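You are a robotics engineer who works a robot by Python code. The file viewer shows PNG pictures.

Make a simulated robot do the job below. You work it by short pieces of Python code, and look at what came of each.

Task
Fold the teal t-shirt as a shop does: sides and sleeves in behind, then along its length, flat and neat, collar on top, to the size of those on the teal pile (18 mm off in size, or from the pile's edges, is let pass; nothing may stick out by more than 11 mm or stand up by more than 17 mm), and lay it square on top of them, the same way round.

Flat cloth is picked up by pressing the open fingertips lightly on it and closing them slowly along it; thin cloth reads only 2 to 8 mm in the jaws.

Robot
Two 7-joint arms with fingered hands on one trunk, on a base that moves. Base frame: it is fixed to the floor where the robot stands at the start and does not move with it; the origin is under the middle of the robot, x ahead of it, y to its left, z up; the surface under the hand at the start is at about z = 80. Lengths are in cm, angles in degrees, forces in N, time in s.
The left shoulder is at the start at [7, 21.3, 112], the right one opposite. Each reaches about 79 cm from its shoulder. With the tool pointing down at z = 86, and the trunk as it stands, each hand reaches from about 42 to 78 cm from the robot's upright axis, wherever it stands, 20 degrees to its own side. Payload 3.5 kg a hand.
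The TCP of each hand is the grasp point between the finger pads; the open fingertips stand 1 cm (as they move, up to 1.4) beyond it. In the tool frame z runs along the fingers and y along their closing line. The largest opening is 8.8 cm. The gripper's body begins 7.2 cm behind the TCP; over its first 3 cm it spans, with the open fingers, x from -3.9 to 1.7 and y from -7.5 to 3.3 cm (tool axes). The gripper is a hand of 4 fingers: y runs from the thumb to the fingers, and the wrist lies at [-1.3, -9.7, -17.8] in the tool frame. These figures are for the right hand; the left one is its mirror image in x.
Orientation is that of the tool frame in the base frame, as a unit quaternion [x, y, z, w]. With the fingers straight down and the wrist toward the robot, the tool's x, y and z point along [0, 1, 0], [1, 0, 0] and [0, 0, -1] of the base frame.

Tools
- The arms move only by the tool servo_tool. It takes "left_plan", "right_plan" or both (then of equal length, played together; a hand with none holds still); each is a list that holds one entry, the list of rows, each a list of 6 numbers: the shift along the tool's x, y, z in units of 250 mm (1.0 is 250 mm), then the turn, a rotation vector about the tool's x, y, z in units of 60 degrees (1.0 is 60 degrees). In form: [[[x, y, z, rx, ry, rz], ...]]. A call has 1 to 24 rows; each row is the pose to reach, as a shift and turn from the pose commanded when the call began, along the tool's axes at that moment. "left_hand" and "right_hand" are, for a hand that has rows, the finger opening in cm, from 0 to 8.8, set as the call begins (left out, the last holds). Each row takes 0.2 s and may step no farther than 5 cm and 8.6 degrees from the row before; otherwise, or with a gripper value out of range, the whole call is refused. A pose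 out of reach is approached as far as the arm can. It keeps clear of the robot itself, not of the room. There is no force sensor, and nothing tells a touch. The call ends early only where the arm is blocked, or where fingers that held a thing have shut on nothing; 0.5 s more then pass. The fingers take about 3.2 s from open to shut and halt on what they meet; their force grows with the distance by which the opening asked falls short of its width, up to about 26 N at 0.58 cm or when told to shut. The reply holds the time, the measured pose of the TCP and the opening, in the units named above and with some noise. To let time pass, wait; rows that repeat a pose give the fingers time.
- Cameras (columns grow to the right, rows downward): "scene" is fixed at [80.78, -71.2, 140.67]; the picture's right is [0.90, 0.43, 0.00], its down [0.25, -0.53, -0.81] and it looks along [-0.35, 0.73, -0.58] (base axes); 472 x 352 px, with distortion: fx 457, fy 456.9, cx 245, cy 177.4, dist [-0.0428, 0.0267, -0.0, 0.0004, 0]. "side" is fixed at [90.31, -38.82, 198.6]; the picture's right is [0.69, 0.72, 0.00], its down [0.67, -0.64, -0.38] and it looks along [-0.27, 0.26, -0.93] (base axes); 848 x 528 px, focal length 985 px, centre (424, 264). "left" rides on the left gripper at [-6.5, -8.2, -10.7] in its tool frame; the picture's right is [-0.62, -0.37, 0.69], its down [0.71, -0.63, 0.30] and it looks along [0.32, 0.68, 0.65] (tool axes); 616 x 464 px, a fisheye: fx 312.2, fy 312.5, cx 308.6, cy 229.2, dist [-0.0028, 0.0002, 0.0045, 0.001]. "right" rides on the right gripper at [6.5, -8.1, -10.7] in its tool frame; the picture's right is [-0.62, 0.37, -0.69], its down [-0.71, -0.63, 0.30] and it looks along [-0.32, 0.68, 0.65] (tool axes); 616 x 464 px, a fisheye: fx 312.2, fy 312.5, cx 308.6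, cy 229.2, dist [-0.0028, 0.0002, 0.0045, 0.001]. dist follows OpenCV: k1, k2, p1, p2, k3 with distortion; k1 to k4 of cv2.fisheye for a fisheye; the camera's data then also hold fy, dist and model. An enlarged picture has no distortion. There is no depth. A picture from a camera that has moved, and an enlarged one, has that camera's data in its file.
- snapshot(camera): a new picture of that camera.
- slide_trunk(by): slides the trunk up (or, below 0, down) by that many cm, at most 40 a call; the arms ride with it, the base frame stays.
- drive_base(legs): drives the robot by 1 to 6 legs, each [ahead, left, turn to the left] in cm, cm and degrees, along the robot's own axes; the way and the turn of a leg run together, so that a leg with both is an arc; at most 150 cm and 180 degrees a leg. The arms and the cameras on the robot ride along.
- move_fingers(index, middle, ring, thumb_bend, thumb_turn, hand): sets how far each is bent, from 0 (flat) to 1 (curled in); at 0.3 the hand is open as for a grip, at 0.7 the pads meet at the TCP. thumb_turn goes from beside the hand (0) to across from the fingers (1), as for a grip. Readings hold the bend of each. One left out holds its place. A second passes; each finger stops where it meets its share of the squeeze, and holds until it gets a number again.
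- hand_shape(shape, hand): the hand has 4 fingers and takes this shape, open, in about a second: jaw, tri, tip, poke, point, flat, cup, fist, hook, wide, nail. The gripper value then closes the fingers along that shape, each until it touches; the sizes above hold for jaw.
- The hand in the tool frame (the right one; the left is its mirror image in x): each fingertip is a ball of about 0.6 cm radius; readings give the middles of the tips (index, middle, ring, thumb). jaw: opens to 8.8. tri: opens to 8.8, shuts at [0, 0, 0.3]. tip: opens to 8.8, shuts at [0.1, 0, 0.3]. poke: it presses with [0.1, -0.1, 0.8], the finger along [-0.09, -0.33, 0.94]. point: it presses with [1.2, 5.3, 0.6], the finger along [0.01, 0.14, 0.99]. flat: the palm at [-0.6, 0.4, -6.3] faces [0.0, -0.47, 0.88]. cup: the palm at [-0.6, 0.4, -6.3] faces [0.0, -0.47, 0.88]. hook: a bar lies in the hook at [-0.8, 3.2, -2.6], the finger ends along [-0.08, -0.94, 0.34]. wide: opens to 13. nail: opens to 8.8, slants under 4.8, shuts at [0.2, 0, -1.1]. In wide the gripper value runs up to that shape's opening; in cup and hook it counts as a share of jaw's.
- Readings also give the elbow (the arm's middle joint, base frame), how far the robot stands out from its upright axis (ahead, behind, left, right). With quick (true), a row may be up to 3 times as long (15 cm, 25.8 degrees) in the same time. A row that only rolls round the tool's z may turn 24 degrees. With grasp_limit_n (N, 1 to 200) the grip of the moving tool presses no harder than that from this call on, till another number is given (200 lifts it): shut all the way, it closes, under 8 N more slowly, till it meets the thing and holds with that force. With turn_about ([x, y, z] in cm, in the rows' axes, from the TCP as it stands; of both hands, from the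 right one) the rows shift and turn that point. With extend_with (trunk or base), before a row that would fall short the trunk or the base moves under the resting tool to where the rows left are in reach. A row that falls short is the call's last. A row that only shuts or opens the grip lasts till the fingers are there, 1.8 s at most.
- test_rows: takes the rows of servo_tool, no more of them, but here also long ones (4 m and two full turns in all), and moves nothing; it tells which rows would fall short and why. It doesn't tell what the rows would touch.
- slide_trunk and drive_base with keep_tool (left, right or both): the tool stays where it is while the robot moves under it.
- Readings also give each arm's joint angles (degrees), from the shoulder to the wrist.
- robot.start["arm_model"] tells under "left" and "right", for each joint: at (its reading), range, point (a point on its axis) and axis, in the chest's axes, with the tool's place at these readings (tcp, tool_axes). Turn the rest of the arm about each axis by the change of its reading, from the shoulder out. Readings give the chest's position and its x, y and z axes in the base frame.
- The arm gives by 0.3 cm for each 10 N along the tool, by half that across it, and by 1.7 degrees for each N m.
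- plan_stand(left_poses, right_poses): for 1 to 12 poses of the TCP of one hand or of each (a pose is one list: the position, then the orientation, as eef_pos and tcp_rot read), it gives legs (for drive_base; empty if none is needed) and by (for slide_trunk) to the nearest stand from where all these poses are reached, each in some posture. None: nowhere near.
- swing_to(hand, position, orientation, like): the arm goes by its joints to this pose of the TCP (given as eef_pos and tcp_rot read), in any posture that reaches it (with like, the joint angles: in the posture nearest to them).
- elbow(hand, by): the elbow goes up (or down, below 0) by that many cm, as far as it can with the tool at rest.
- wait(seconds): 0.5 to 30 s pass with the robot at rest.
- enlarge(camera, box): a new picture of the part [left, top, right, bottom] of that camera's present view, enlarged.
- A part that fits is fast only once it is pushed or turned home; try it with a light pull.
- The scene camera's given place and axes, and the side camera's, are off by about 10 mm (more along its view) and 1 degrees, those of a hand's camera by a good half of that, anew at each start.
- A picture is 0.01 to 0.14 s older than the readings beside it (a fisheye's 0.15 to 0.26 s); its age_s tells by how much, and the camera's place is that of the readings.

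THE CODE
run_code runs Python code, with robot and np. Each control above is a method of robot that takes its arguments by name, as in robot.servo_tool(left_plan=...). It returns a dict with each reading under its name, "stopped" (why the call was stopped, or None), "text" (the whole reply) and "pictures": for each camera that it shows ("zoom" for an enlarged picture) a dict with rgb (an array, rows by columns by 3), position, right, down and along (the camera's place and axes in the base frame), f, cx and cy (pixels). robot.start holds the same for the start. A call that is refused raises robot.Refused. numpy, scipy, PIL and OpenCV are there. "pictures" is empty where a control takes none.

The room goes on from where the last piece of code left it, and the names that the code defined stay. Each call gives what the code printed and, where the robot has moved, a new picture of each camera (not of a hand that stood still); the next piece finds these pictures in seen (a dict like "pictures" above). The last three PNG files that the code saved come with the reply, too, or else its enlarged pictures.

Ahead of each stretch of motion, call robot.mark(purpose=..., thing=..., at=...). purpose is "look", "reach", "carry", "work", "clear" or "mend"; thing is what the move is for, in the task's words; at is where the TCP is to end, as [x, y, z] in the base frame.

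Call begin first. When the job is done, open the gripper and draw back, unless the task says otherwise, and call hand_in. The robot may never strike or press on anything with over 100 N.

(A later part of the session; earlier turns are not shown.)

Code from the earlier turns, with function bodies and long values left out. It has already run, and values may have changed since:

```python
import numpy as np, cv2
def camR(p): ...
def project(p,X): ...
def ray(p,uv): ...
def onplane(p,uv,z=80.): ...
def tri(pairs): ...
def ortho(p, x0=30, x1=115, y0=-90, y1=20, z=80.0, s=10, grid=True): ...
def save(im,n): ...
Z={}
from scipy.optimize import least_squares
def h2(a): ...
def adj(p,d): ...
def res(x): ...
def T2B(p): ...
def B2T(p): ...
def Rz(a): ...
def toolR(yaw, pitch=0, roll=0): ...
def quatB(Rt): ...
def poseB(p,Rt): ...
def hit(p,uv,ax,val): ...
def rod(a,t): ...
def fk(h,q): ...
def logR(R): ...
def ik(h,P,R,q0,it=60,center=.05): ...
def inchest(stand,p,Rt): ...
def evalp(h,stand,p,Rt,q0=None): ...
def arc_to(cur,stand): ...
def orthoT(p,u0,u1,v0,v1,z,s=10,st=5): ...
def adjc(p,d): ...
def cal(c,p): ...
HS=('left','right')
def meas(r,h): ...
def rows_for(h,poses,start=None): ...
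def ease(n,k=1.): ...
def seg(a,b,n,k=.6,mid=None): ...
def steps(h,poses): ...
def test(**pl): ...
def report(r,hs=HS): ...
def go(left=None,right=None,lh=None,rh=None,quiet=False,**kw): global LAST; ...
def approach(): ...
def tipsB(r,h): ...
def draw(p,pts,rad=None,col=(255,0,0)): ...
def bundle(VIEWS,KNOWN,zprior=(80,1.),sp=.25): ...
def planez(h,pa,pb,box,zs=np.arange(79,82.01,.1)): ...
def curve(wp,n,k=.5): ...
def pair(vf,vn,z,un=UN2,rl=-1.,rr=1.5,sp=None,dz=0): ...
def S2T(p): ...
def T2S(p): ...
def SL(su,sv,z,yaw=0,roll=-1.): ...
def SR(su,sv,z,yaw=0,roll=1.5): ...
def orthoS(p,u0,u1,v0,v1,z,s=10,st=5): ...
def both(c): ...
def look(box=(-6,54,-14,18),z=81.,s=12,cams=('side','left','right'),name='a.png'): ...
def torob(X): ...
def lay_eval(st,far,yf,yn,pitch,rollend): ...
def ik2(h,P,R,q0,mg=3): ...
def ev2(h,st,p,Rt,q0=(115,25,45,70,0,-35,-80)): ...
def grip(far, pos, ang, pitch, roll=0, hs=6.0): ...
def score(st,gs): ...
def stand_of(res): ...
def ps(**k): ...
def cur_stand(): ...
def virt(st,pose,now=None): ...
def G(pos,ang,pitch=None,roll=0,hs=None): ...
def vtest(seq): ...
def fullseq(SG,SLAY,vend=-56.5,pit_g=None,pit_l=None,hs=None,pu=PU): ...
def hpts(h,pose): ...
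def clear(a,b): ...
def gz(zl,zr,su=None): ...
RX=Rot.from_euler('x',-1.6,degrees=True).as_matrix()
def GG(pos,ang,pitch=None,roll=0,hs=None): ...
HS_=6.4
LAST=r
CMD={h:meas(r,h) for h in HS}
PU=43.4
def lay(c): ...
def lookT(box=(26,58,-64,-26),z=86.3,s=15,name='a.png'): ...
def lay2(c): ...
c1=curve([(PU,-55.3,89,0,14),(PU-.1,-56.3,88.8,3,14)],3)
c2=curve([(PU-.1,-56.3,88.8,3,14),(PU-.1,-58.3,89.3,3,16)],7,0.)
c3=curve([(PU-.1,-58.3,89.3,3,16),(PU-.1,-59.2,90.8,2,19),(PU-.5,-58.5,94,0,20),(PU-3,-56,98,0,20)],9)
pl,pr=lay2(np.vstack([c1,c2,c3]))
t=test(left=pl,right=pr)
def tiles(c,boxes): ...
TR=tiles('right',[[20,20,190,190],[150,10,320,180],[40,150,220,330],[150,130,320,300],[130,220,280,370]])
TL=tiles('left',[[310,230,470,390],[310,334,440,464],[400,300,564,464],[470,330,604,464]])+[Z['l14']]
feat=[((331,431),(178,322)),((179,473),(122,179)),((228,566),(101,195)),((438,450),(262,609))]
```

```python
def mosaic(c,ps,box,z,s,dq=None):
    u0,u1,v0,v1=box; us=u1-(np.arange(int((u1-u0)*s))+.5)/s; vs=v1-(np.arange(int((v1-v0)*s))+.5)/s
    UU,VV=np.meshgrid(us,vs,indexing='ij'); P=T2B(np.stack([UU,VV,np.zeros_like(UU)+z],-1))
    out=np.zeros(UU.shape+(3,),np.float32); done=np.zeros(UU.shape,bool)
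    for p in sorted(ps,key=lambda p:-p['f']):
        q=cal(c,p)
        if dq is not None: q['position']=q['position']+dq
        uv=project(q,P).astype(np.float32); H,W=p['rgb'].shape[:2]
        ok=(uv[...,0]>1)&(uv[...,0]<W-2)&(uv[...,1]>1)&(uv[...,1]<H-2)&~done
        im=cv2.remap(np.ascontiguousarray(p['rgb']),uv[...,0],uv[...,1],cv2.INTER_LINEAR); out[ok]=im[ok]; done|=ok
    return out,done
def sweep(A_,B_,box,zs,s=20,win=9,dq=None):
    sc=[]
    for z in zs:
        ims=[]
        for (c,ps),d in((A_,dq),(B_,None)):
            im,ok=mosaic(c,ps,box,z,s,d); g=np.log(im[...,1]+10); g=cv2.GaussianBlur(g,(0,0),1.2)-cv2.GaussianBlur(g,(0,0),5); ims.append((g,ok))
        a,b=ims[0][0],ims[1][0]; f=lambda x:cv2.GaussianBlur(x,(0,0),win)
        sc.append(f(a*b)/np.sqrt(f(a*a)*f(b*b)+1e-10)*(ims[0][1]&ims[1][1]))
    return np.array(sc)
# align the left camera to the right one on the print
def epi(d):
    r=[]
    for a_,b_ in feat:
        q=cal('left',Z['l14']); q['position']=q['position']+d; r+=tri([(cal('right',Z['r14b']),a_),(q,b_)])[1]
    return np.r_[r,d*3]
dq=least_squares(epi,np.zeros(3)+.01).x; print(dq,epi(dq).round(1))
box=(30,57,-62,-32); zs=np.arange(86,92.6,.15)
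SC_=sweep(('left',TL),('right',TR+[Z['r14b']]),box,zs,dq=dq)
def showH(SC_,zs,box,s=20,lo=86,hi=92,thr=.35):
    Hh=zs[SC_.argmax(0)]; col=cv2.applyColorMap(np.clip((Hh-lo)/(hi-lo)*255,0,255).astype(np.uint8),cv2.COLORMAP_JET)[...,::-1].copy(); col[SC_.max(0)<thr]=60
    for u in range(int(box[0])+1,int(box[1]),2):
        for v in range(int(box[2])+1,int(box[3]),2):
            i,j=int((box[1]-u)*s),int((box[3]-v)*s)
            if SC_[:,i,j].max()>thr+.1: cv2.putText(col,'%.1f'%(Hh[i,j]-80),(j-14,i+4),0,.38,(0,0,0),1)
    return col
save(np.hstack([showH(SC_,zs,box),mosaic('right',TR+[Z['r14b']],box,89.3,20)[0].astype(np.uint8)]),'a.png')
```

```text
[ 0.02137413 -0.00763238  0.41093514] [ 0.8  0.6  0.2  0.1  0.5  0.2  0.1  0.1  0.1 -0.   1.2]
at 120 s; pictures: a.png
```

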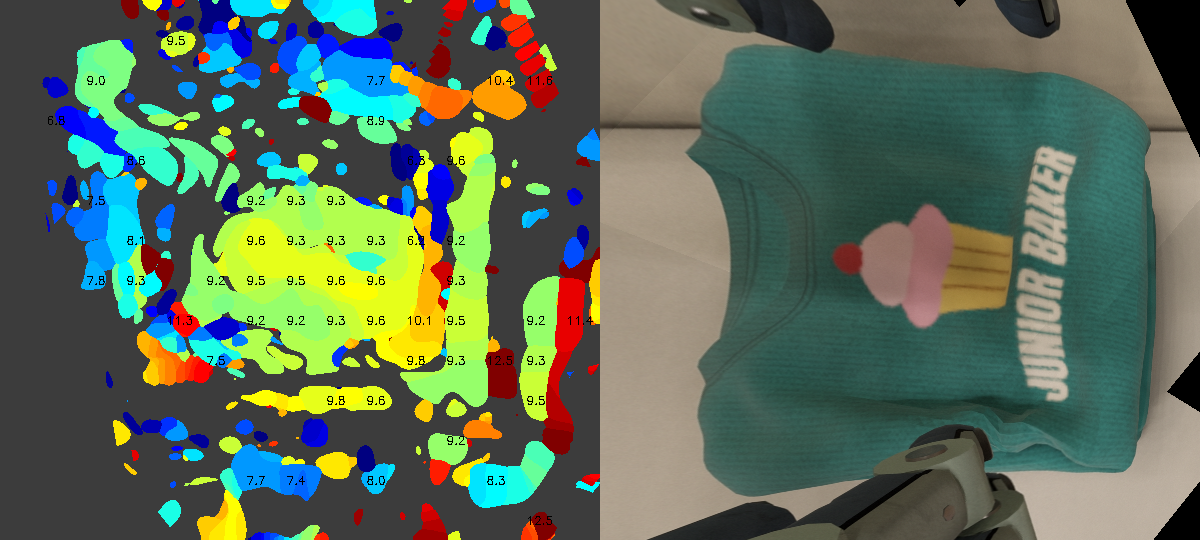

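```python
tl=(np.array([47.,-16,92.]),toolR(-90,8,0))
robot.mark(purpose='look',thing='folded teal t-shirt on the pile',at=[float(x) for x in T2B(tl[0])])
pl=seg(CMD['left'],tl,16,.7,mid=[36,-28,103]); t=test(left=pl)
if 'short' not in t['text']:
    r=go(left=pl)
    P15={c:robot.snapshot(camera=c)['pictures'][c] for c in HS}
    uv=project(cal('left',P15['left']),T2B([43,-40,86])); print(uv)
    Z['l15']=robot.enlarge(camera='left',box=[int(uv[0]-115),max(0,int(uv[1]-115)),int(uv[0]+115),int(uv[1]+115)])['pictures']['zoom']
```

```text
every row is in reach
left fingertips at the last pose, as now bent (base frame): [[90.0, -45.3, 91.6], [91.3, -45.7, 91.8], [92.6, -46.0, 92.3], [92.0, -40.1, 91.7]]
t 123.8 chest z 110.08
left p [ 47.15 -16.06  92.07] err [ 0.15 -0.06  0.07] rot err [-0.3 -0.3 -0.2] gap 4.22 bend [0.51, 0.51, 0.51, 0.51, 1.0] 
   tips [[-0.59, 2.6, 0.25], [0.85, 2.64, 0.28], [2.31, 2.68, 0.06], [0.04, -2.81, 0.23]] q [135.9, 44.1, 24.5, 97.2, 12.7, -34.2, -101.9]
[294.08662486 101.99074202]
at 124 s; pictures: scene, left, side, 244_zoom.png
```

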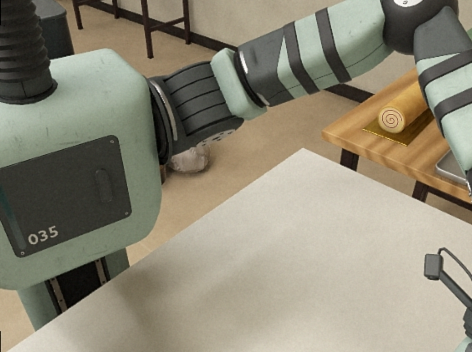

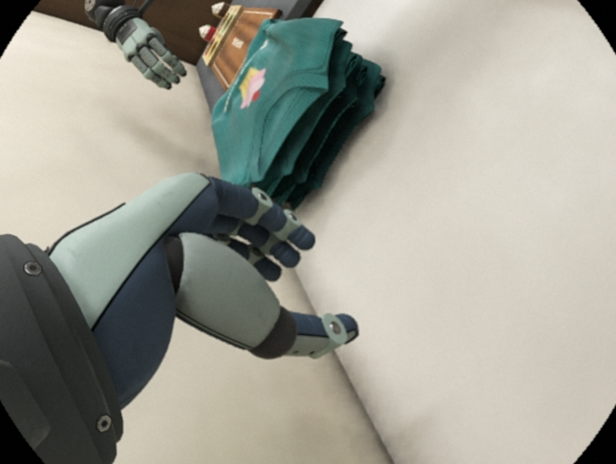

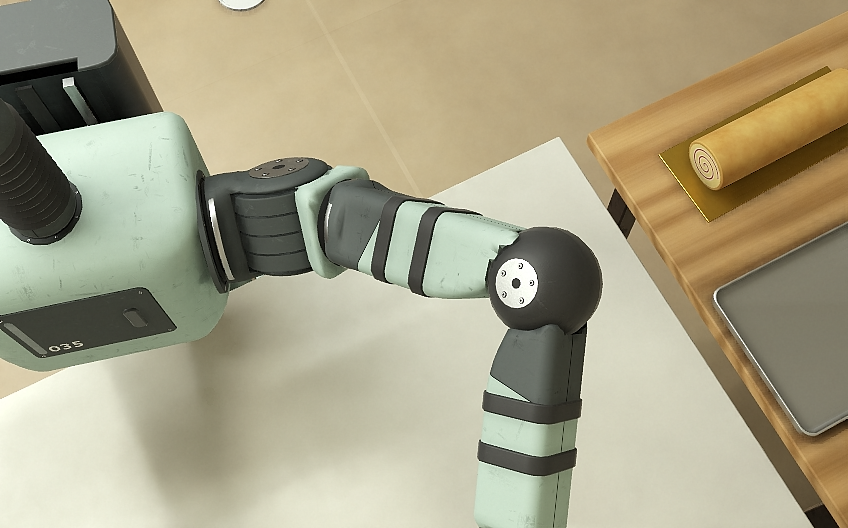

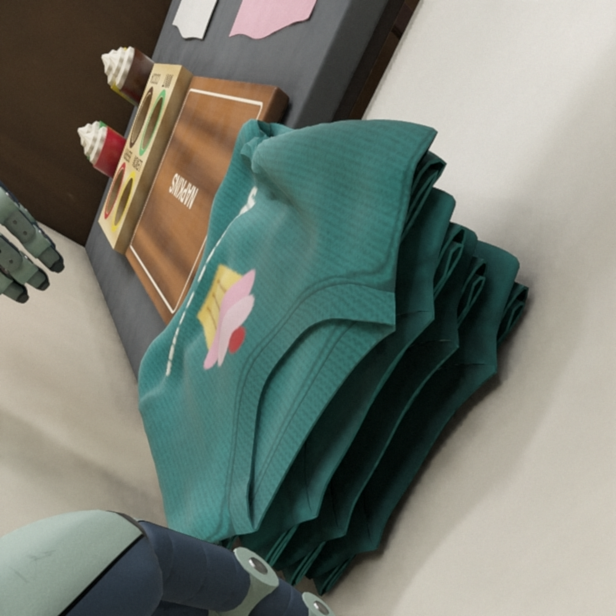

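```python
def vplane(c,ps,v,u0=28,u1=58,z0=78,z1=96,s=36):
    us=u1-(np.arange(int((u1-u0)*s))+.5)/s; zz=z1-(np.arange(int((z1-z0)*s))+.5)/s
    ZZ,UU=np.meshgrid(zz,us,indexing='ij'); P=T2B(np.stack([UU,np.full_like(UU,v),ZZ],-1)); out=np.zeros(UU.shape+(3,),np.uint8); done=np.zeros(UU.shape,bool)
    for p in sorted(ps,key=lambda p:-p['f']):
        uv=project(cal(c,p),P).astype(np.float32); H,W=p['rgb'].shape[:2]; ok=(uv[...,0]>1)&(uv[...,0]<W-2)&(uv[...,1]>1)&(uv[...,1]<H-2)&~done
        im=cv2.remap(np.ascontiguousarray(p['rgb']),uv[...,0],uv[...,1],cv2.INTER_CUBIC); out[ok]=im[ok]; done|=ok
    out=(255*(out/255.)**.7).astype(np.uint8); ov=out.copy()
    for u in range(u0,u1+1,2): cv2.line(ov,(int((u1-u)*s),0),(int((u1-u)*s),out.shape[0]),(255,255,0),1)
    for z in range(z0,z1+1,2): cv2.line(ov,(0,int((z1-z)*s)),(out.shape[1],int((z1-z)*s)),(255,255,0),1)
    out=cv2.addWeighted(out,.8,ov,.2,0)
    for u in range(u0,u1+1,2): cv2.putText(out,str(u),(int((u1-u)*s)+2,12),0,.45,(255,0,0),1)
    for z in range(z0,z1+1,2): cv2.putText(out,str(z),(2,int((z1-z)*s)-2),0,.45,(255,0,0),1)
    return out
TL15=tiles('left',[[280,5,395,120],[205,10,320,125],[205,100,320,215],[270,70,385,185]])+[Z['l15']]
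TR15=tiles('right',[[20,60,190,230],[150,10,320,180],[90,10,240,160]])+TR[2:]
print(B2T(cal('left',P15['left'])['position']),B2T(cal('right',P15['right'])['position']))
save(vplane('left',TL15,-36.3),'a.png'); save(mosaic('right',TR15,(29,58,-63,-31),89.0,28)[0].astype(np.uint8),'b.png')
```

```text
[ 39.13447784  -7.40394224 101.93644794] [ 37.41135427 -63.96930416 105.4962704 ]
at 124 s; pictures: a.png, b.png
```

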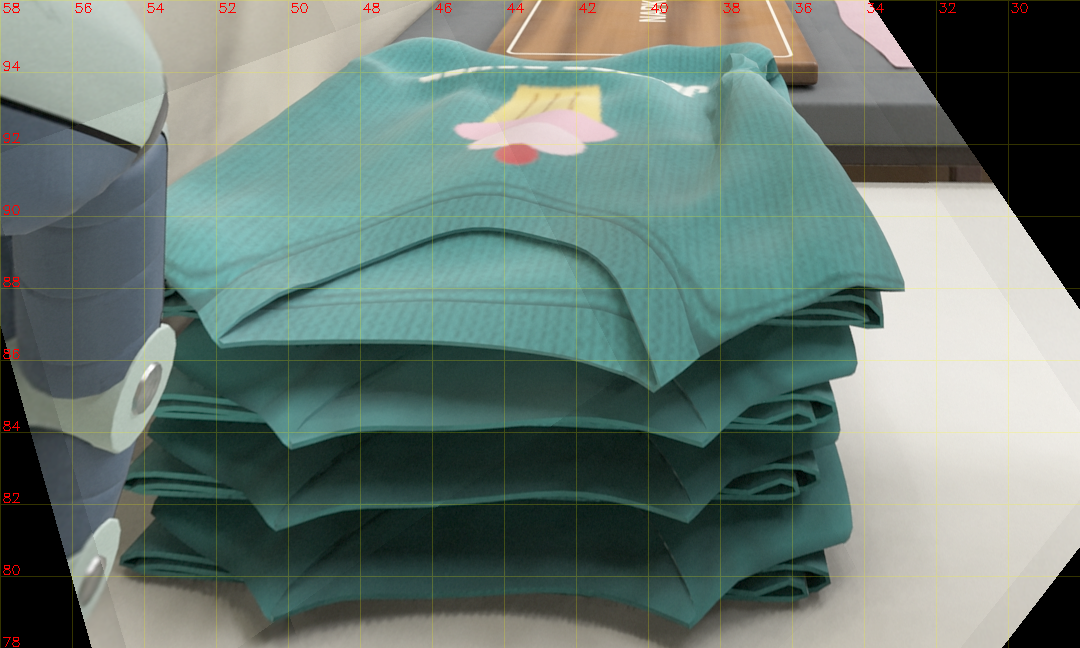

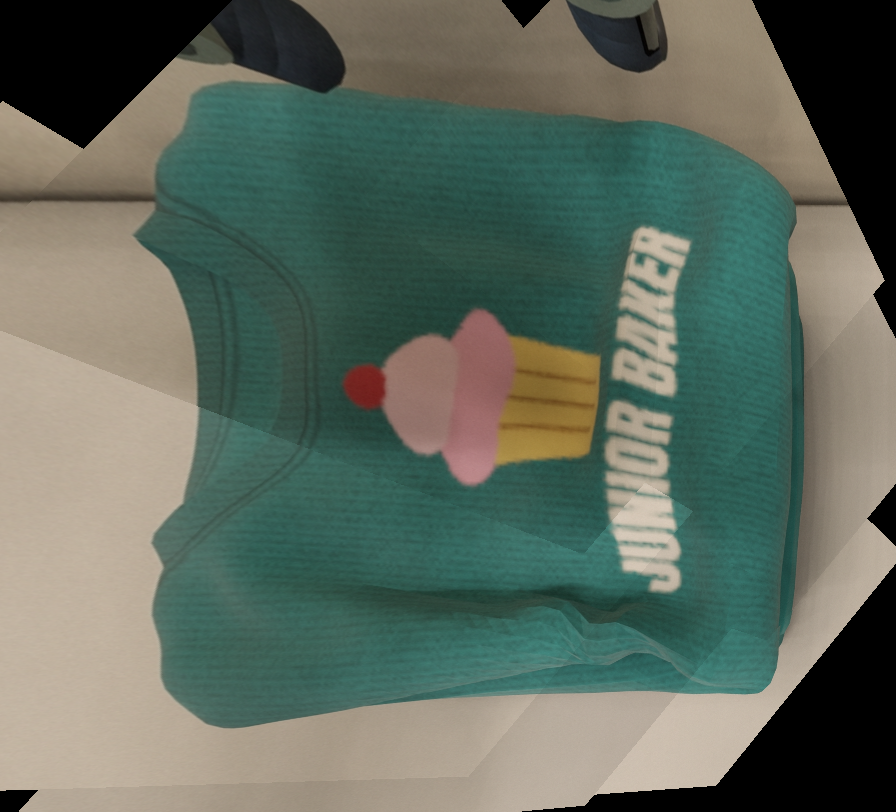

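```python
robot.mark(purpose='mend',thing='teal t-shirt',at=[float(x) for x in T2B([45,-40.6,88.7])])
RC=toolR(-90,7,-6); print('thumb lower',(RC@[0,-2.7,0])[2])
tl=(np.array([44.8,-40.6,91.3]),RC)
pl=seg(CMD['left'],tl,12,.7,mid=[45,-33,97]); print(min(clear(p,CMD['right']) for p in pl)); t=test(left=pl)
if 'short' not in t['text']:
    r=go(left=pl)
    P16={c:robot.snapshot(camera=c)['pictures'][c] for c in HS}
    Z['l16']=robot.enlarge(camera='left',box=[220,150,460,390])['pictures']['zoom']; Z['r16']=robot.enlarge(camera='right',box=[170,60,340,230])['pictures']['zoom']
```

```text
thumb lower -0.2822268508226644
6.593180384472998
every row is in reach
left fingertips at the last pose, as now bent (base frame): [[80.8, -68.2, 91.2], [82.2, -68.6, 91.4], [83.5, -69.0, 91.9], [82.9, -63.1, 90.7]]
t 127.1 chest z 110.07
left p [ 44.96 -40.64  91.34] err [ 0.16 -0.04  0.04] rot err [-0.  -0.3  0. ] gap 4.22 bend [0.51, 0.51, 0.51, 0.51, 1.0] 
   tips [[-0.59, 2.6, 0.25], [0.85, 2.64, 0.28], [2.31, 2.68, 0.06], [0.04, -2.81, 0.23]] q [118.4, 16.7, 45.1, 85.9, 8.3, -20.3, -78.9]
at 127 s; pictures: scene, left, side, 257_zoom.png, 258_zoom.png
```

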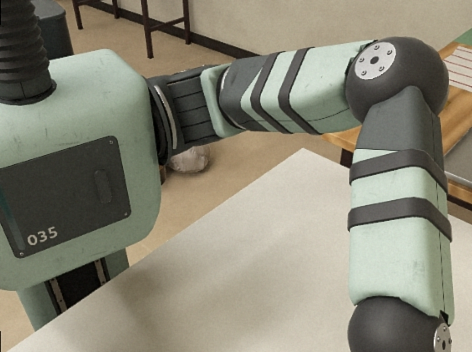

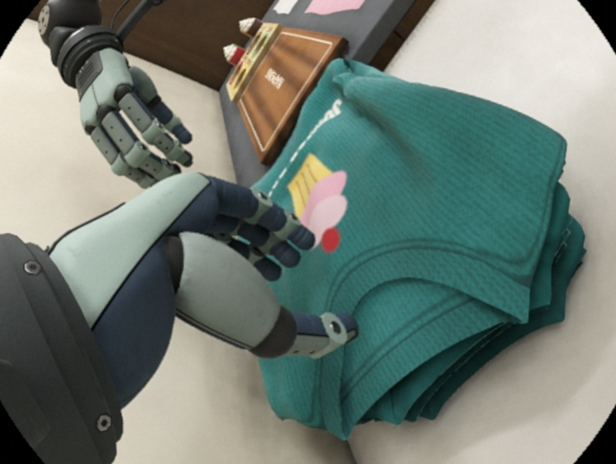

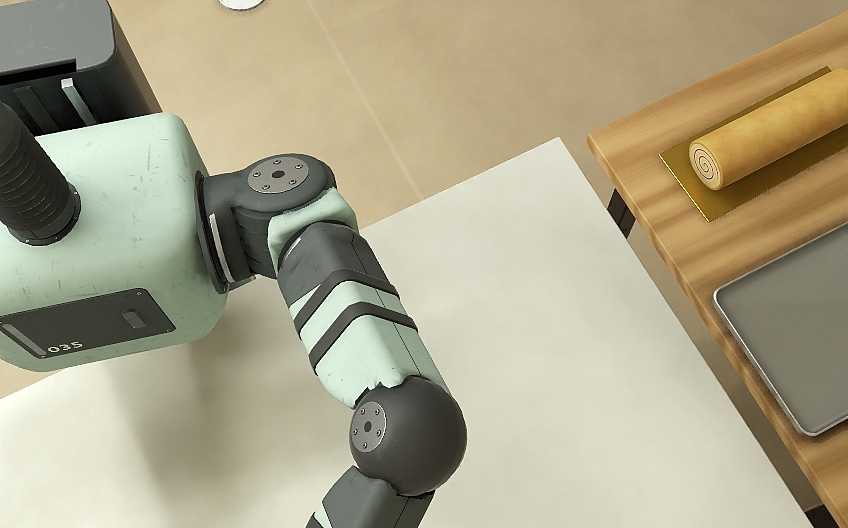

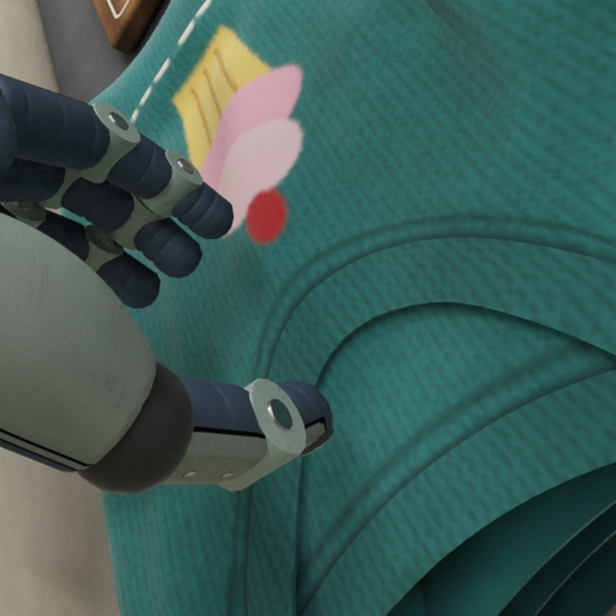

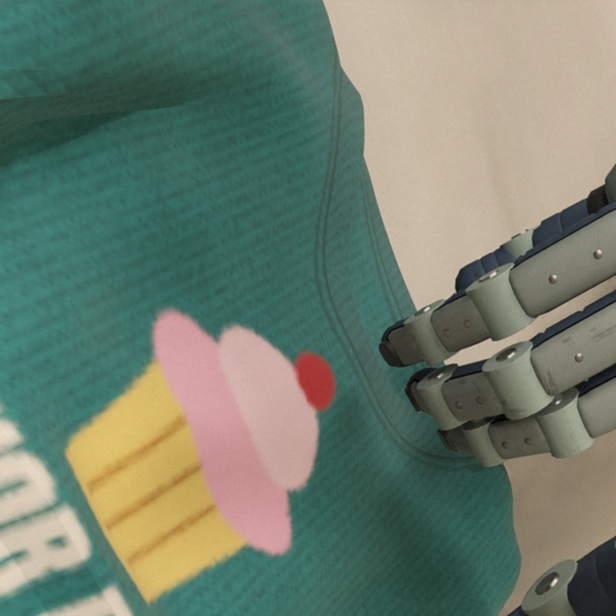

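```python
q15=cal('left',Z['l15']); q16=cal('left',P16['left']); qr=cal('right',P16['right'])
for n,a_,b_ in(('near shoulder',(437,130),(565,140)),('near neck',(395,330),(528,321)),('far neck',(257,530),(345,439)),('cherry',(237,340),(330,239)),('pile near shoulder',(455,202),(571,200)),('crumple top',(252,152),(338,75))):
    X,e=tri([(q15,a_),(q16,b_)]); print(n,B2T(X).round(1),np.round(e,1))
X,e=tri([(q16,(272,410)),(qr,(312,213))]); print('far shoulder',B2T(X).round(1),e)
X,e=tri([(cal('left',Z['l16']),(266,216)),(cal('right',Z['r16']),(315,381))]); print('cherry L/R',B2T(X).round(1),e)
for z in(87.5,88,88.5): print(z,B2T(onplane(q16,[(272,410),(262,375)],z)).round(1).tolist(),B2T(onplane(cal('left',Z['l16']),[(360,325),(410,440)],z)).round(1).tolist())
Z['l16b']=robot.enlarge(camera='left',box=[240,330,400,464])['pictures']['zoom']; Z['l16c']=robot.enlarge(camera='left',box=[470,110,616,340])['pictures']['zoom']
```

```text
near shoulder [ 32.5 -37.4  87.5] [2.8 2. ]
near neck [ 39.5 -33.7  86.5] [5.9 5.4]
far neck [ 50.9 -34.2  87.5] [0.1 0. ]
cherry [ 44.9 -44.9  88.5] [1.4 1.2]
pile near shoulder [ 34.2 -36.2  85.7] [2.5 1.9]
crumple top [ 36.  -57.7  88.3] [3.9 2.4]
far shoulder [ 54.8 -38.   89. ] [3.1720747036472874, 1.8957800920579633]
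cherry L/R [ 44.3 -44.1  89. ] [6.934667845612125, 7.317628809268475]
87.5 [[57.5, -39.0, 87.5], [57.7, -42.3, 87.5]] [[44.6, -40.6, 87.5], [45.0, -37.5, 87.5]]
88 [[56.7, -38.7, 88.0], [56.9, -41.9, 88.0]] [[44.3, -40.2, 88.0], [44.7, -37.3, 88.0]]
88.5 [[55.9, -38.4, 88.5], [56.1, -41.4, 88.5]] [[44.0, -39.8, 88.5], [44.4, -37.0, 88.5]]
at 127 s; pictures: 260_zoom.png, 261_zoom.png
```

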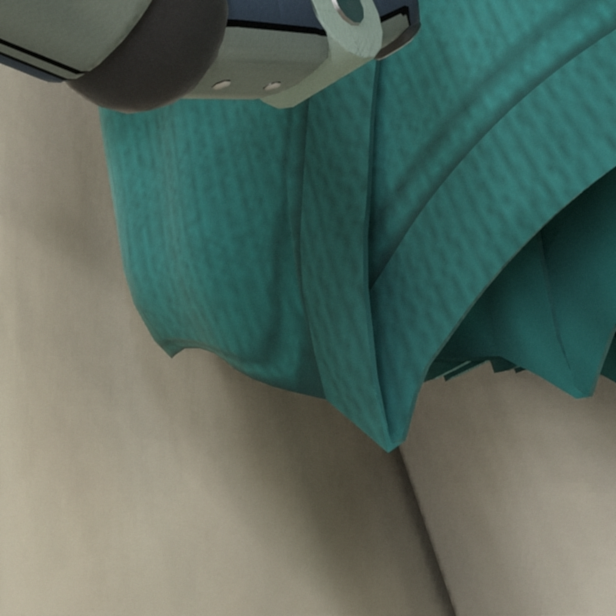

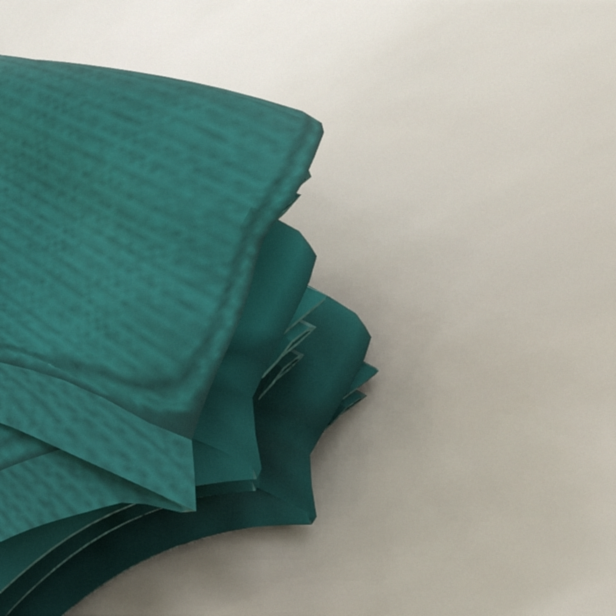

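```python
tl=(np.array([44.4,-40.7,88.35]),RC)
r=go(left=seg(CMD['left'],tl,4,.9))
r=go(left=[tl]*7,lh=0)
tl2=(np.array([44.2,-37.5,91.3]),RC)
r=go(left=seg(tl,tl2,5,.7,mid=[44.4,-40,90.6]))
Z['l17']=robot.enlarge(camera='left',box=[240,150,560,464])['pictures']['zoom']; robot.enlarge(camera='right',box=[170,20,380,230]);
```

```text
t 128.2 chest z 110.07
left p [ 44.54 -40.71  88.39] err [ 0.14 -0.01  0.04] rot err [-0.  -0.3  0. ] gap 4.22 bend [0.51, 0.51, 0.51, 0.51, 1.0] 
   tips [[-0.59, 2.6, 0.25], [0.85, 2.64, 0.28], [2.31, 2.68, 0.06], [0.04, -2.81, 0.23]] q [115.2, 16.1, 43.9, 86.3, 6.6, -17.2, -80.1]
t 131.8 chest z 110.07
left p [ 44.53 -40.71  88.41] err [ 0.13 -0.01  0.06] rot err [-0.  -0.3  0. ] gap 0.0 bend [0.71, 0.72, 0.72, 0.7, 1.0] 
   tips [[-0.47, 0.04, 0.25], [1.03, -0.11, 0.34], [2.27, -0.13, -0.01], [0.11, 0.31, 0.22]] q [115.2, 16.1, 43.9, 86.3, 6.6, -17.2, -80.1]
t 133.4 chest z 110.04
left p [ 44.35 -37.54  91.33] err [ 0.15 -0.04  0.03] rot err [ 0.1 -0.2  0.1] gap 0.0 bend [0.69, 0.72, 0.71, 0.72, 1.0] 
   tips [[-0.7, 0.14, 0.44], [0.98, -0.05, 0.3], [2.29, 0.28, 0.04], [0.17, -0.07, 0.15]] q [120.4, 22.1, 44.0, 91.9, 8.7, -19.1, -81.4]
at 134 s; pictures: scene, left, side, 265_zoom.png, 266_zoom.png
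```

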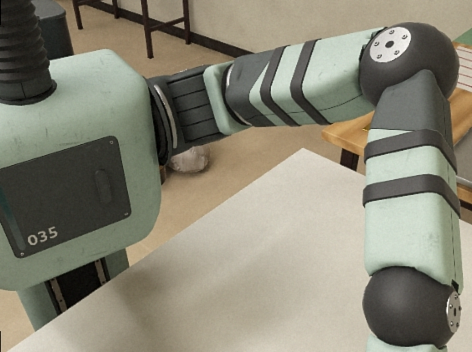

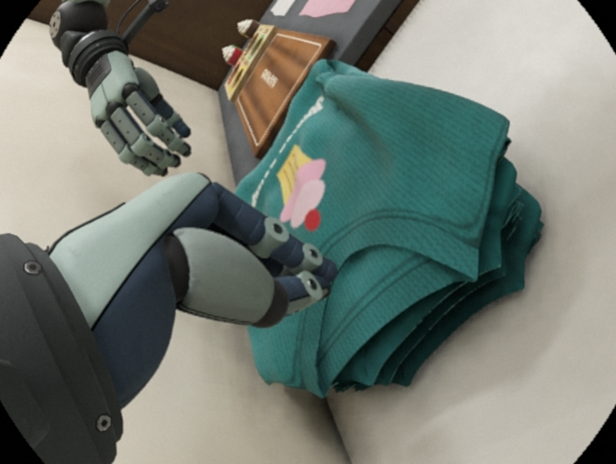

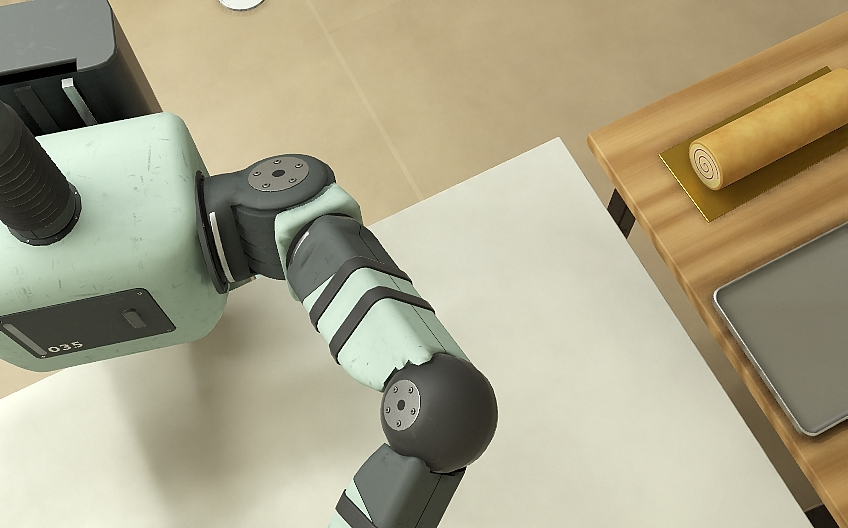

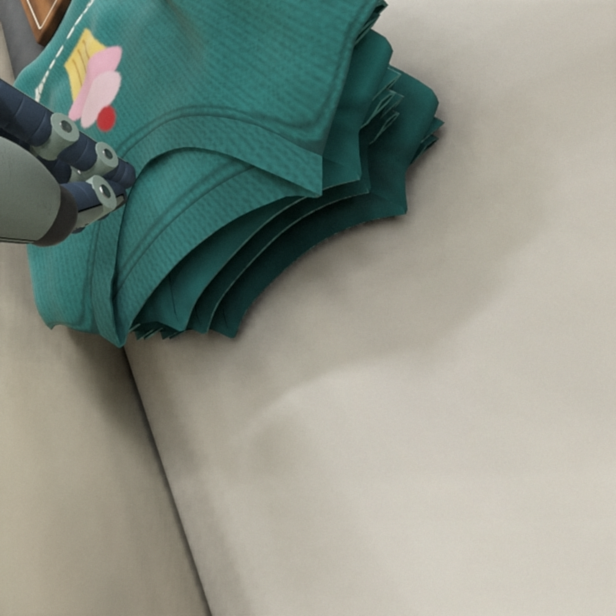

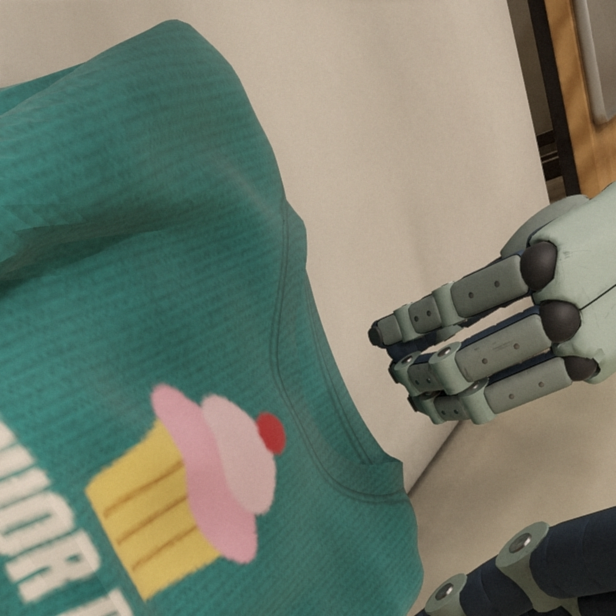

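```python
RE=toolR(-90,0,-52)
tl=(np.array([46.2,-31.8,87.7]),RE)
robot.mark(purpose='mend',thing='teal t-shirt',at=[float(x) for x in T2B([46.2,-36.4,87.4])])
pl=seg(CMD['left'],tl,10,.6,mid=[45,-31.5,91.5]); print(steps('left',pl)); t=test(left=pl+[([46.2,-36.5,87.4],RE),([38,0,87],RE),([37,23,83.5],toolR(-90,0,-30))])
if 'short' not in t['text']:
    r=go(left=pl,lh=2.8)
    Z['l18']=robot.enlarge(camera='left',box=[220,130,460,370])['pictures']['zoom']
```

```text
(np.float64(1.0636325225092036), np.float64(6.170913573587753))
left hand would fall short: row 13 (row 13: joint 6 at its end (1 is at the shoulder); short by 4.1 cm and 4.0 degrees; no clear posture reaches the last pose from here; it does with the base 7.1 cm ahead and 7.1 to the left; it does with the tool turned by [29.0, -9.0, 0.0] degrees about the base axes; with extend_with the robot looks for a place from which the rows are in reach)
left fingertips at the last pose, as now bent (base frame): [[92.1, -2.7, 83.3], [93.6, -3.0, 83.2], [94.9, -3.5, 83.6], [92.9, -2.5, 83.3]]
at 134 s; pictures: scene, side
```

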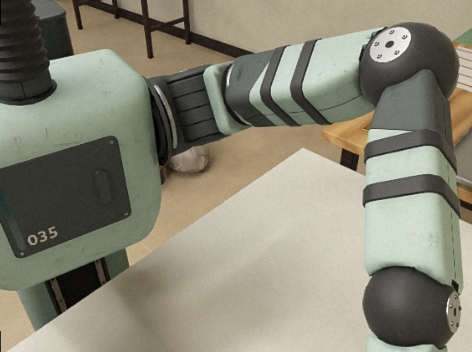

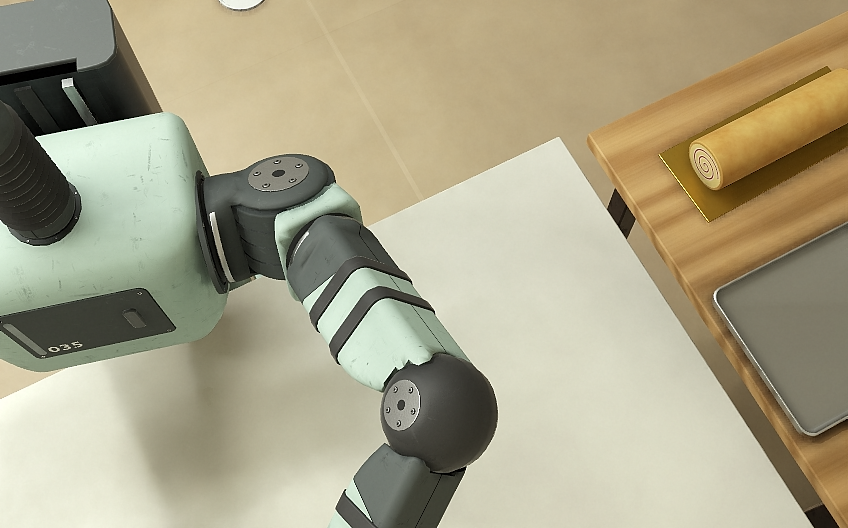

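```python
r=go(left=pl,lh=2.8)
Z['l18']=robot.enlarge(camera='left',box=[220,130,460,370])['pictures']['zoom']
```

```text
t 137.1 chest z 110.06
left p [ 46.33 -31.88  87.73] err [ 0.13 -0.08  0.03] rot err [-0.1 -0.2 -0. ] gap 2.81 bend [0.57, 0.57, 0.57, 0.57, 1.0] 
   tips [[-0.49, 2.05, 0.31], [0.87, 2.03, 0.3], [2.34, 1.95, 0.04], [0.02, -2.12, 0.34]] q [80.9, 42.3, 57.7, 75.4, -39.8, -39.2, -87.9]
at 137 s; pictures: scene, left, side, 271_zoom.png
```

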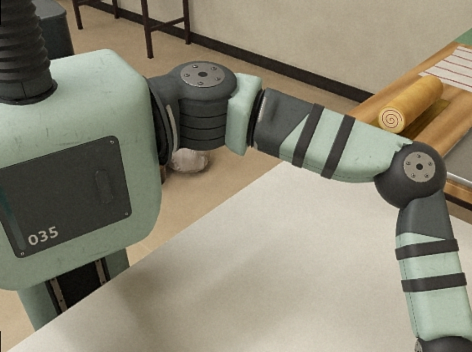

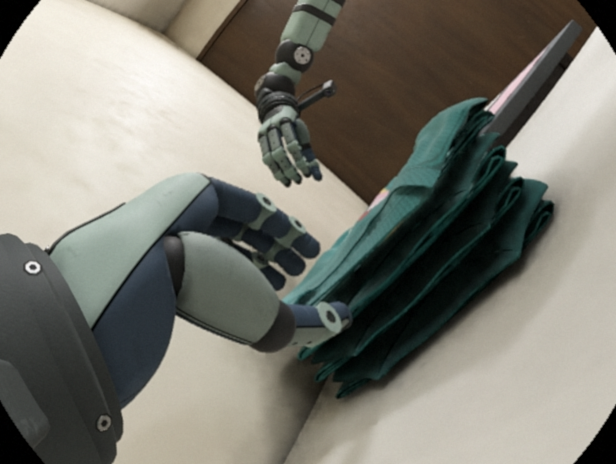

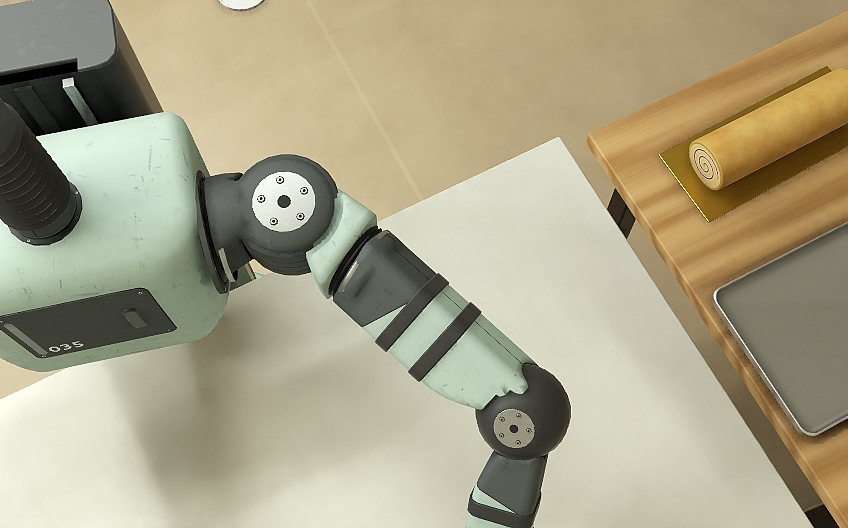

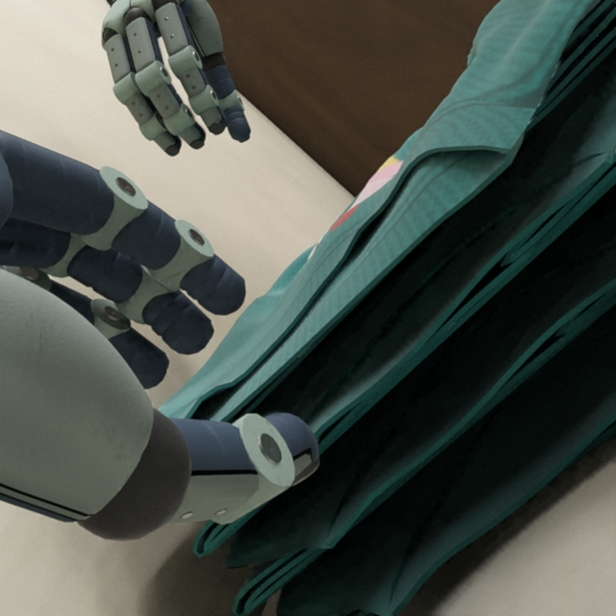

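```python
TL18=tiles('left',[[380,80,520,220],[330,170,470,310],[270,260,410,400]])+[Z['l18']]
print(B2T(cal('left',Z['l18'])['position']),B2T(tipsB(LAST,'left')).round(2))
im=vplane('left',TL18,-35.3,30,58,82,93,40); save((255*(im/255.)**.7).astype(np.uint8),'a.png')
```

```text
[ 39.83217636 -17.9307362   87.64855365] [[ 45.84 -33.39  89.16]
 [ 47.2  -33.37  89.15]
 [ 48.67 -33.11  89.25]
 [ 46.36 -30.85  85.85]]
at 137 s; pictures: a.png
```

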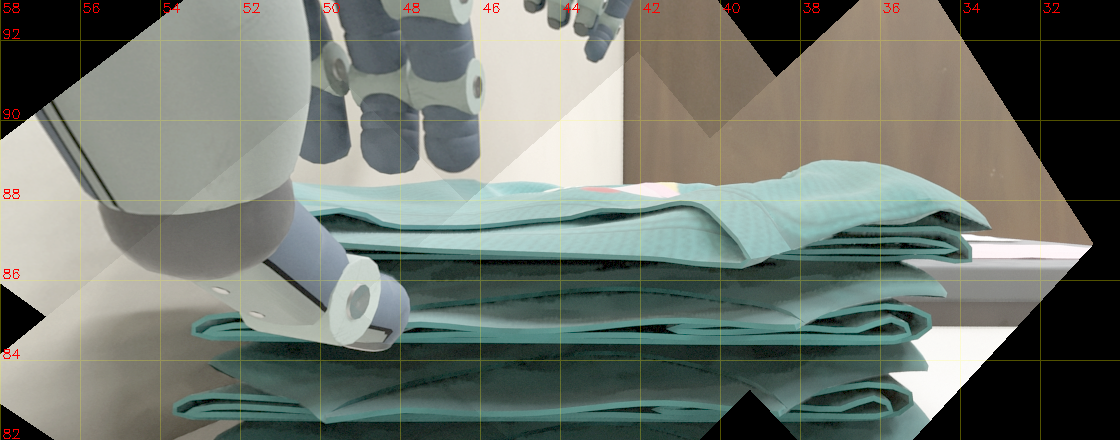

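```python
RTB=toolR(0,0,0)@RX
tl=(np.array([40.2,-35.45,89.3]),RTB)
robot.mark(purpose='mend',thing='teal t-shirt',at=[float(x) for x in T2B([40.2,-35.5,87.4])])
pl=seg(CMD['left'],tl,17,.4,mid=[43,-29,93]); print(steps('left',pl),min(clear(p,CMD['right']) for p in pl)); t=test(left=pl+[([40.2,-35.45,87.3],RTB),([36,-10,88],RTB),([32,24,83],RTB)])
if 'short' not in t['text'] or 'row 20' in t['text']:
    r=go(left=pl,lh=2.9)
    P19={'left':robot.snapshot(camera='left')['pictures']['left']}; Z['l19']=robot.enlarge(camera='left',box=[220,170,440,390])['pictures']['zoom']
    save(np.hstack([Z['l19']['rgb'],cv2.resize(orthoT(cal('left',Z['l19']),33,47,-43,-29,86.8,44,1),(616,616))]),'a.png')
```

```text
(np.float64(0.7038588559137176), np.float64(7.252260735853975)) 12.933695974347808
every row is in reach
left fingertips at the last pose, as now bent (base frame): [[90.0, -1.2, 82.7], [90.4, 0.1, 82.7], [90.8, 1.4, 83.0], [86.2, 0.4, 82.6]]
t 141.3 chest z 110.0
left p [ 40.29 -35.61  89.29] err [ 0.09 -0.16 -0.01] rot err [ 0.  -0.3 -0.1] gap 2.81 bend [0.57, 0.57, 0.57, 0.57, 1.0] 
   tips [[-0.49, 2.05, 0.31], [0.87, 2.03, 0.3], [2.28, 2.12, 0.02], [0.02, -2.12, 0.34]] q [121.2, 1.0, 58.9, 103.1, 70.1, 11.7, 24.1]
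at 141 s; pictures: scene, left, side, a.png
```

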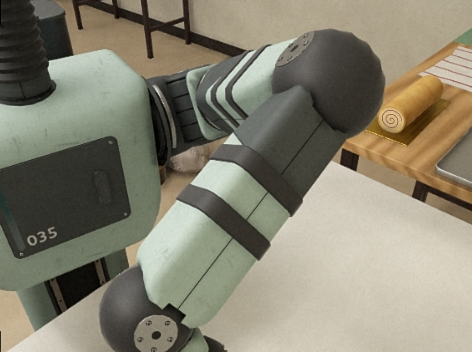

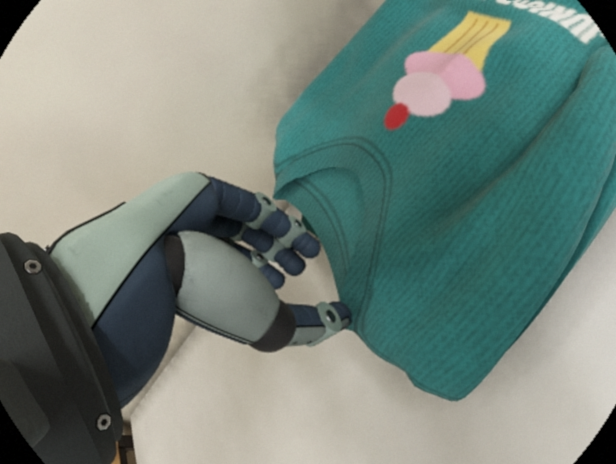

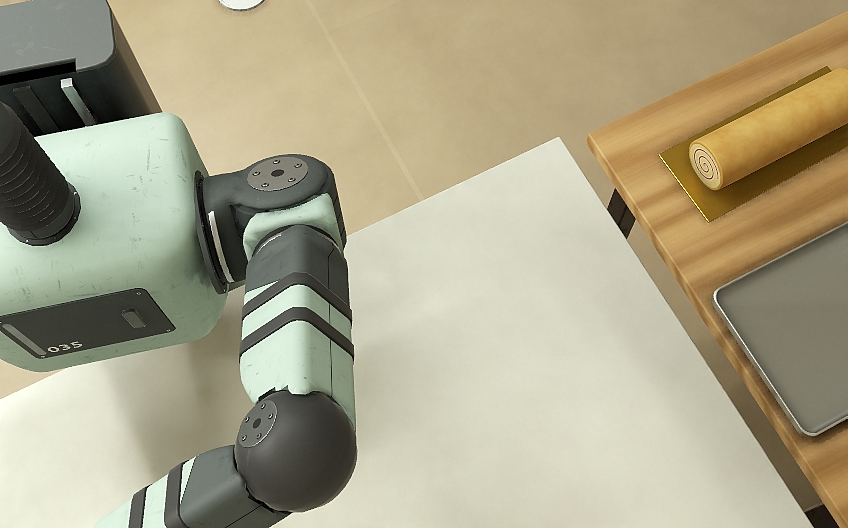

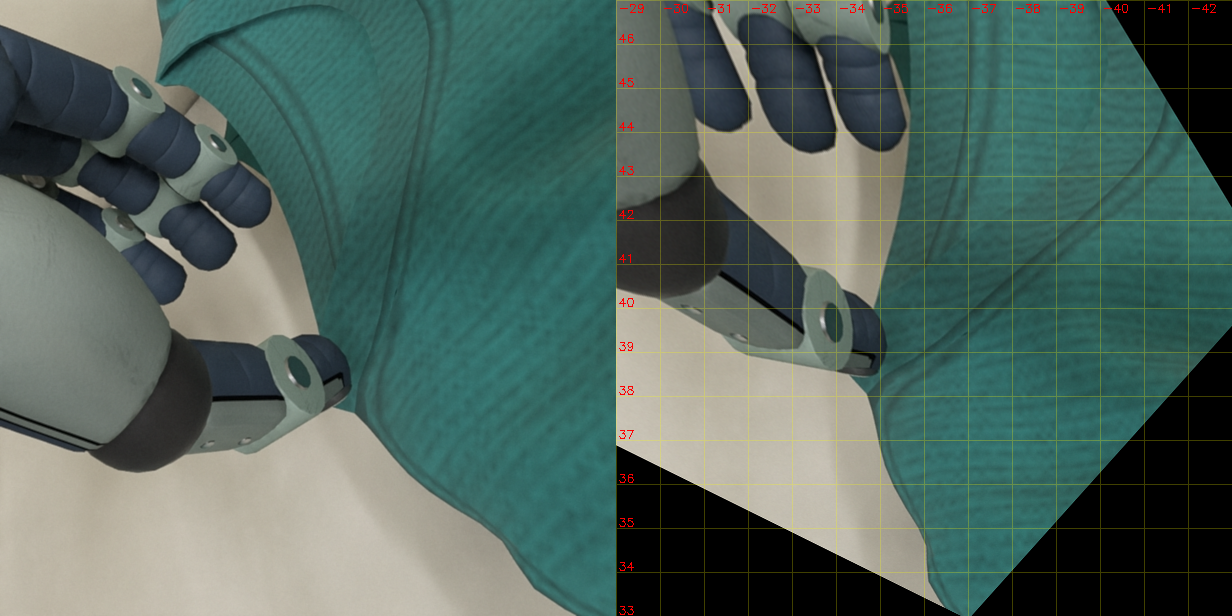

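```python
tl=(np.array([39.25,-35.45,87.4]),RTB)
r=go(left=seg(CMD['left'],tl,4,.9))
dz=meas(r,'left')[0][2]-87.4
if dz<.12:
    tl=(np.array([39.25,-35.45,87.1]),RTB); r=go(left=[tl])
```

```text
t 142.6 chest z 110.0
left p [ 39.34 -35.54  87.5 ] err [ 0.09 -0.09  0.1 ] rot err [ 0.  -0.3 -0.1] gap 2.79 bend [0.57, 0.57, 0.57, 0.57, 1.0] 
   tips [[-0.49, 2.05, 0.31], [0.87, 2.03, 0.3], [2.28, 2.12, 0.02], [-0.03, -2.01, 0.16]] q [119.4, -0.2, 57.9, 104.6, 70.0, 14.0, 27.1]
t 143.2 chest z 110.02
left p [ 39.35 -35.55  87.44] err [ 0.1  -0.1   0.34] rot err [-0.1 -0.3 -0.1] gap 2.92 bend [0.57, 0.57, 0.57, 0.56, 1.0] 
   tips [[-0.49, 2.05, 0.31], [0.87, 2.03, 0.3], [2.28, 2.12, 0.02], [-0.03, -2.01, 0.16]] q [119.3, -0.2, 57.9, 104.5, 69.9, 14.1, 27.1]
at 143 s; pictures: scene, left, side
```

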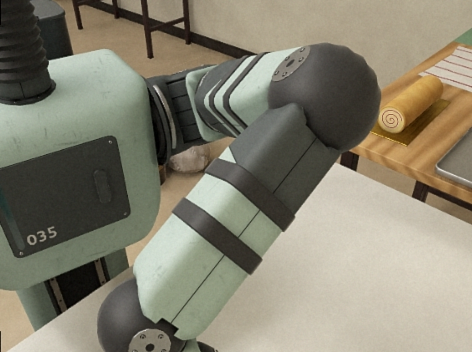

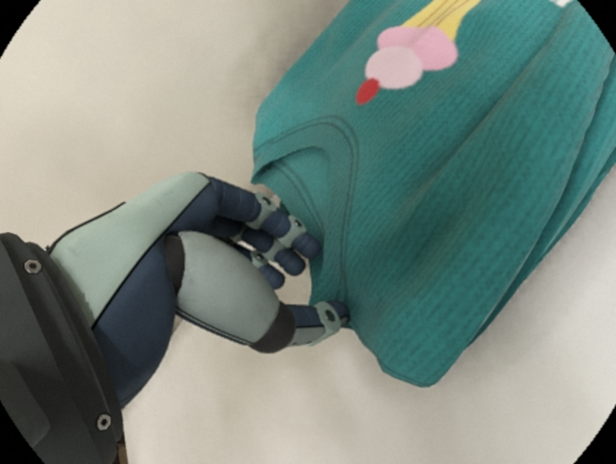

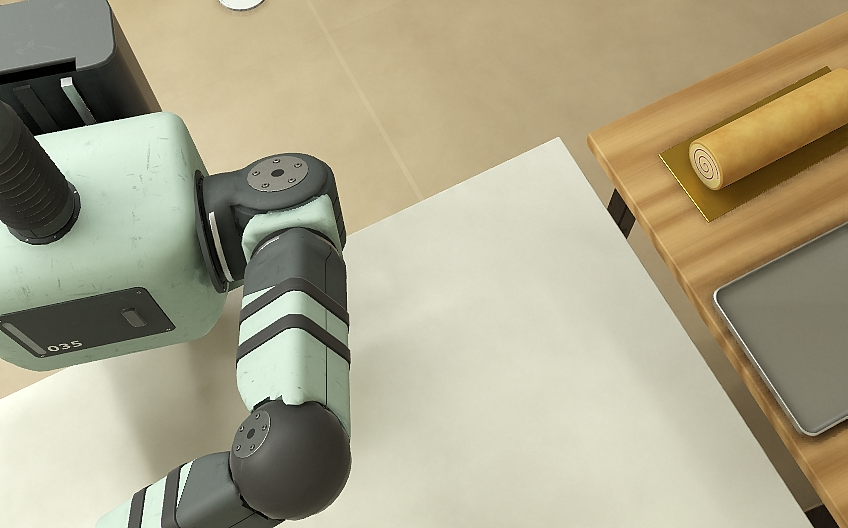

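```python
tl=(np.array([39.25,-35.45,87.2]),RTB)
r=go(left=[tl]*6,lh=0)
robot.enlarge(camera='left',box=[240,190,400,350])
tl2=(np.array([39.2,-31,90.3]),RTB)
r=go(left=seg(tl,tl2,6,.7,mid=[39.25,-34.5,90]))
robot.enlarge(camera='left',box=[220,130,520,430]); robot.enlarge(camera='right',box=[130,0,400,270]);
```

```text
t 146.2 chest z 110.01
left p [ 39.3  -35.58  87.32] err [ 0.05 -0.13  0.12] rot err [ 0.  -0.3 -0.1] gap 0.0 bend [0.72, 0.72, 0.72, 0.67, 1.0] 
   tips [[-0.54, -0.22, 0.23], [1.02, 0.0, 0.31], [2.29, -0.21, -0.05], [0.02, -0.78, 0.05]] q [119.2, -0.3, 57.8, 104.6, 69.9, 14.2, 27.2]
t 147.8 chest z 110.13
left p [ 39.3  -31.03  90.3 ] err [ 0.1  -0.03  0.  ] rot err [ 0.1 -0.4 -0.1] gap 0.0 bend [0.72, 0.71, 0.72, 0.67, 1.0] 
   tips [[-0.54, -0.22, 0.23], [0.86, 0.01, 0.38], [2.29, -0.21, -0.05], [-0.01, -0.71, 0.2]] q [127.1, 6.9, 55.3, 114.8, 67.2, 12.6, 27.7]
at 148 s; pictures: scene, left, side, 285_zoom.png, 287_zoom.png, 288_zoom.png
```

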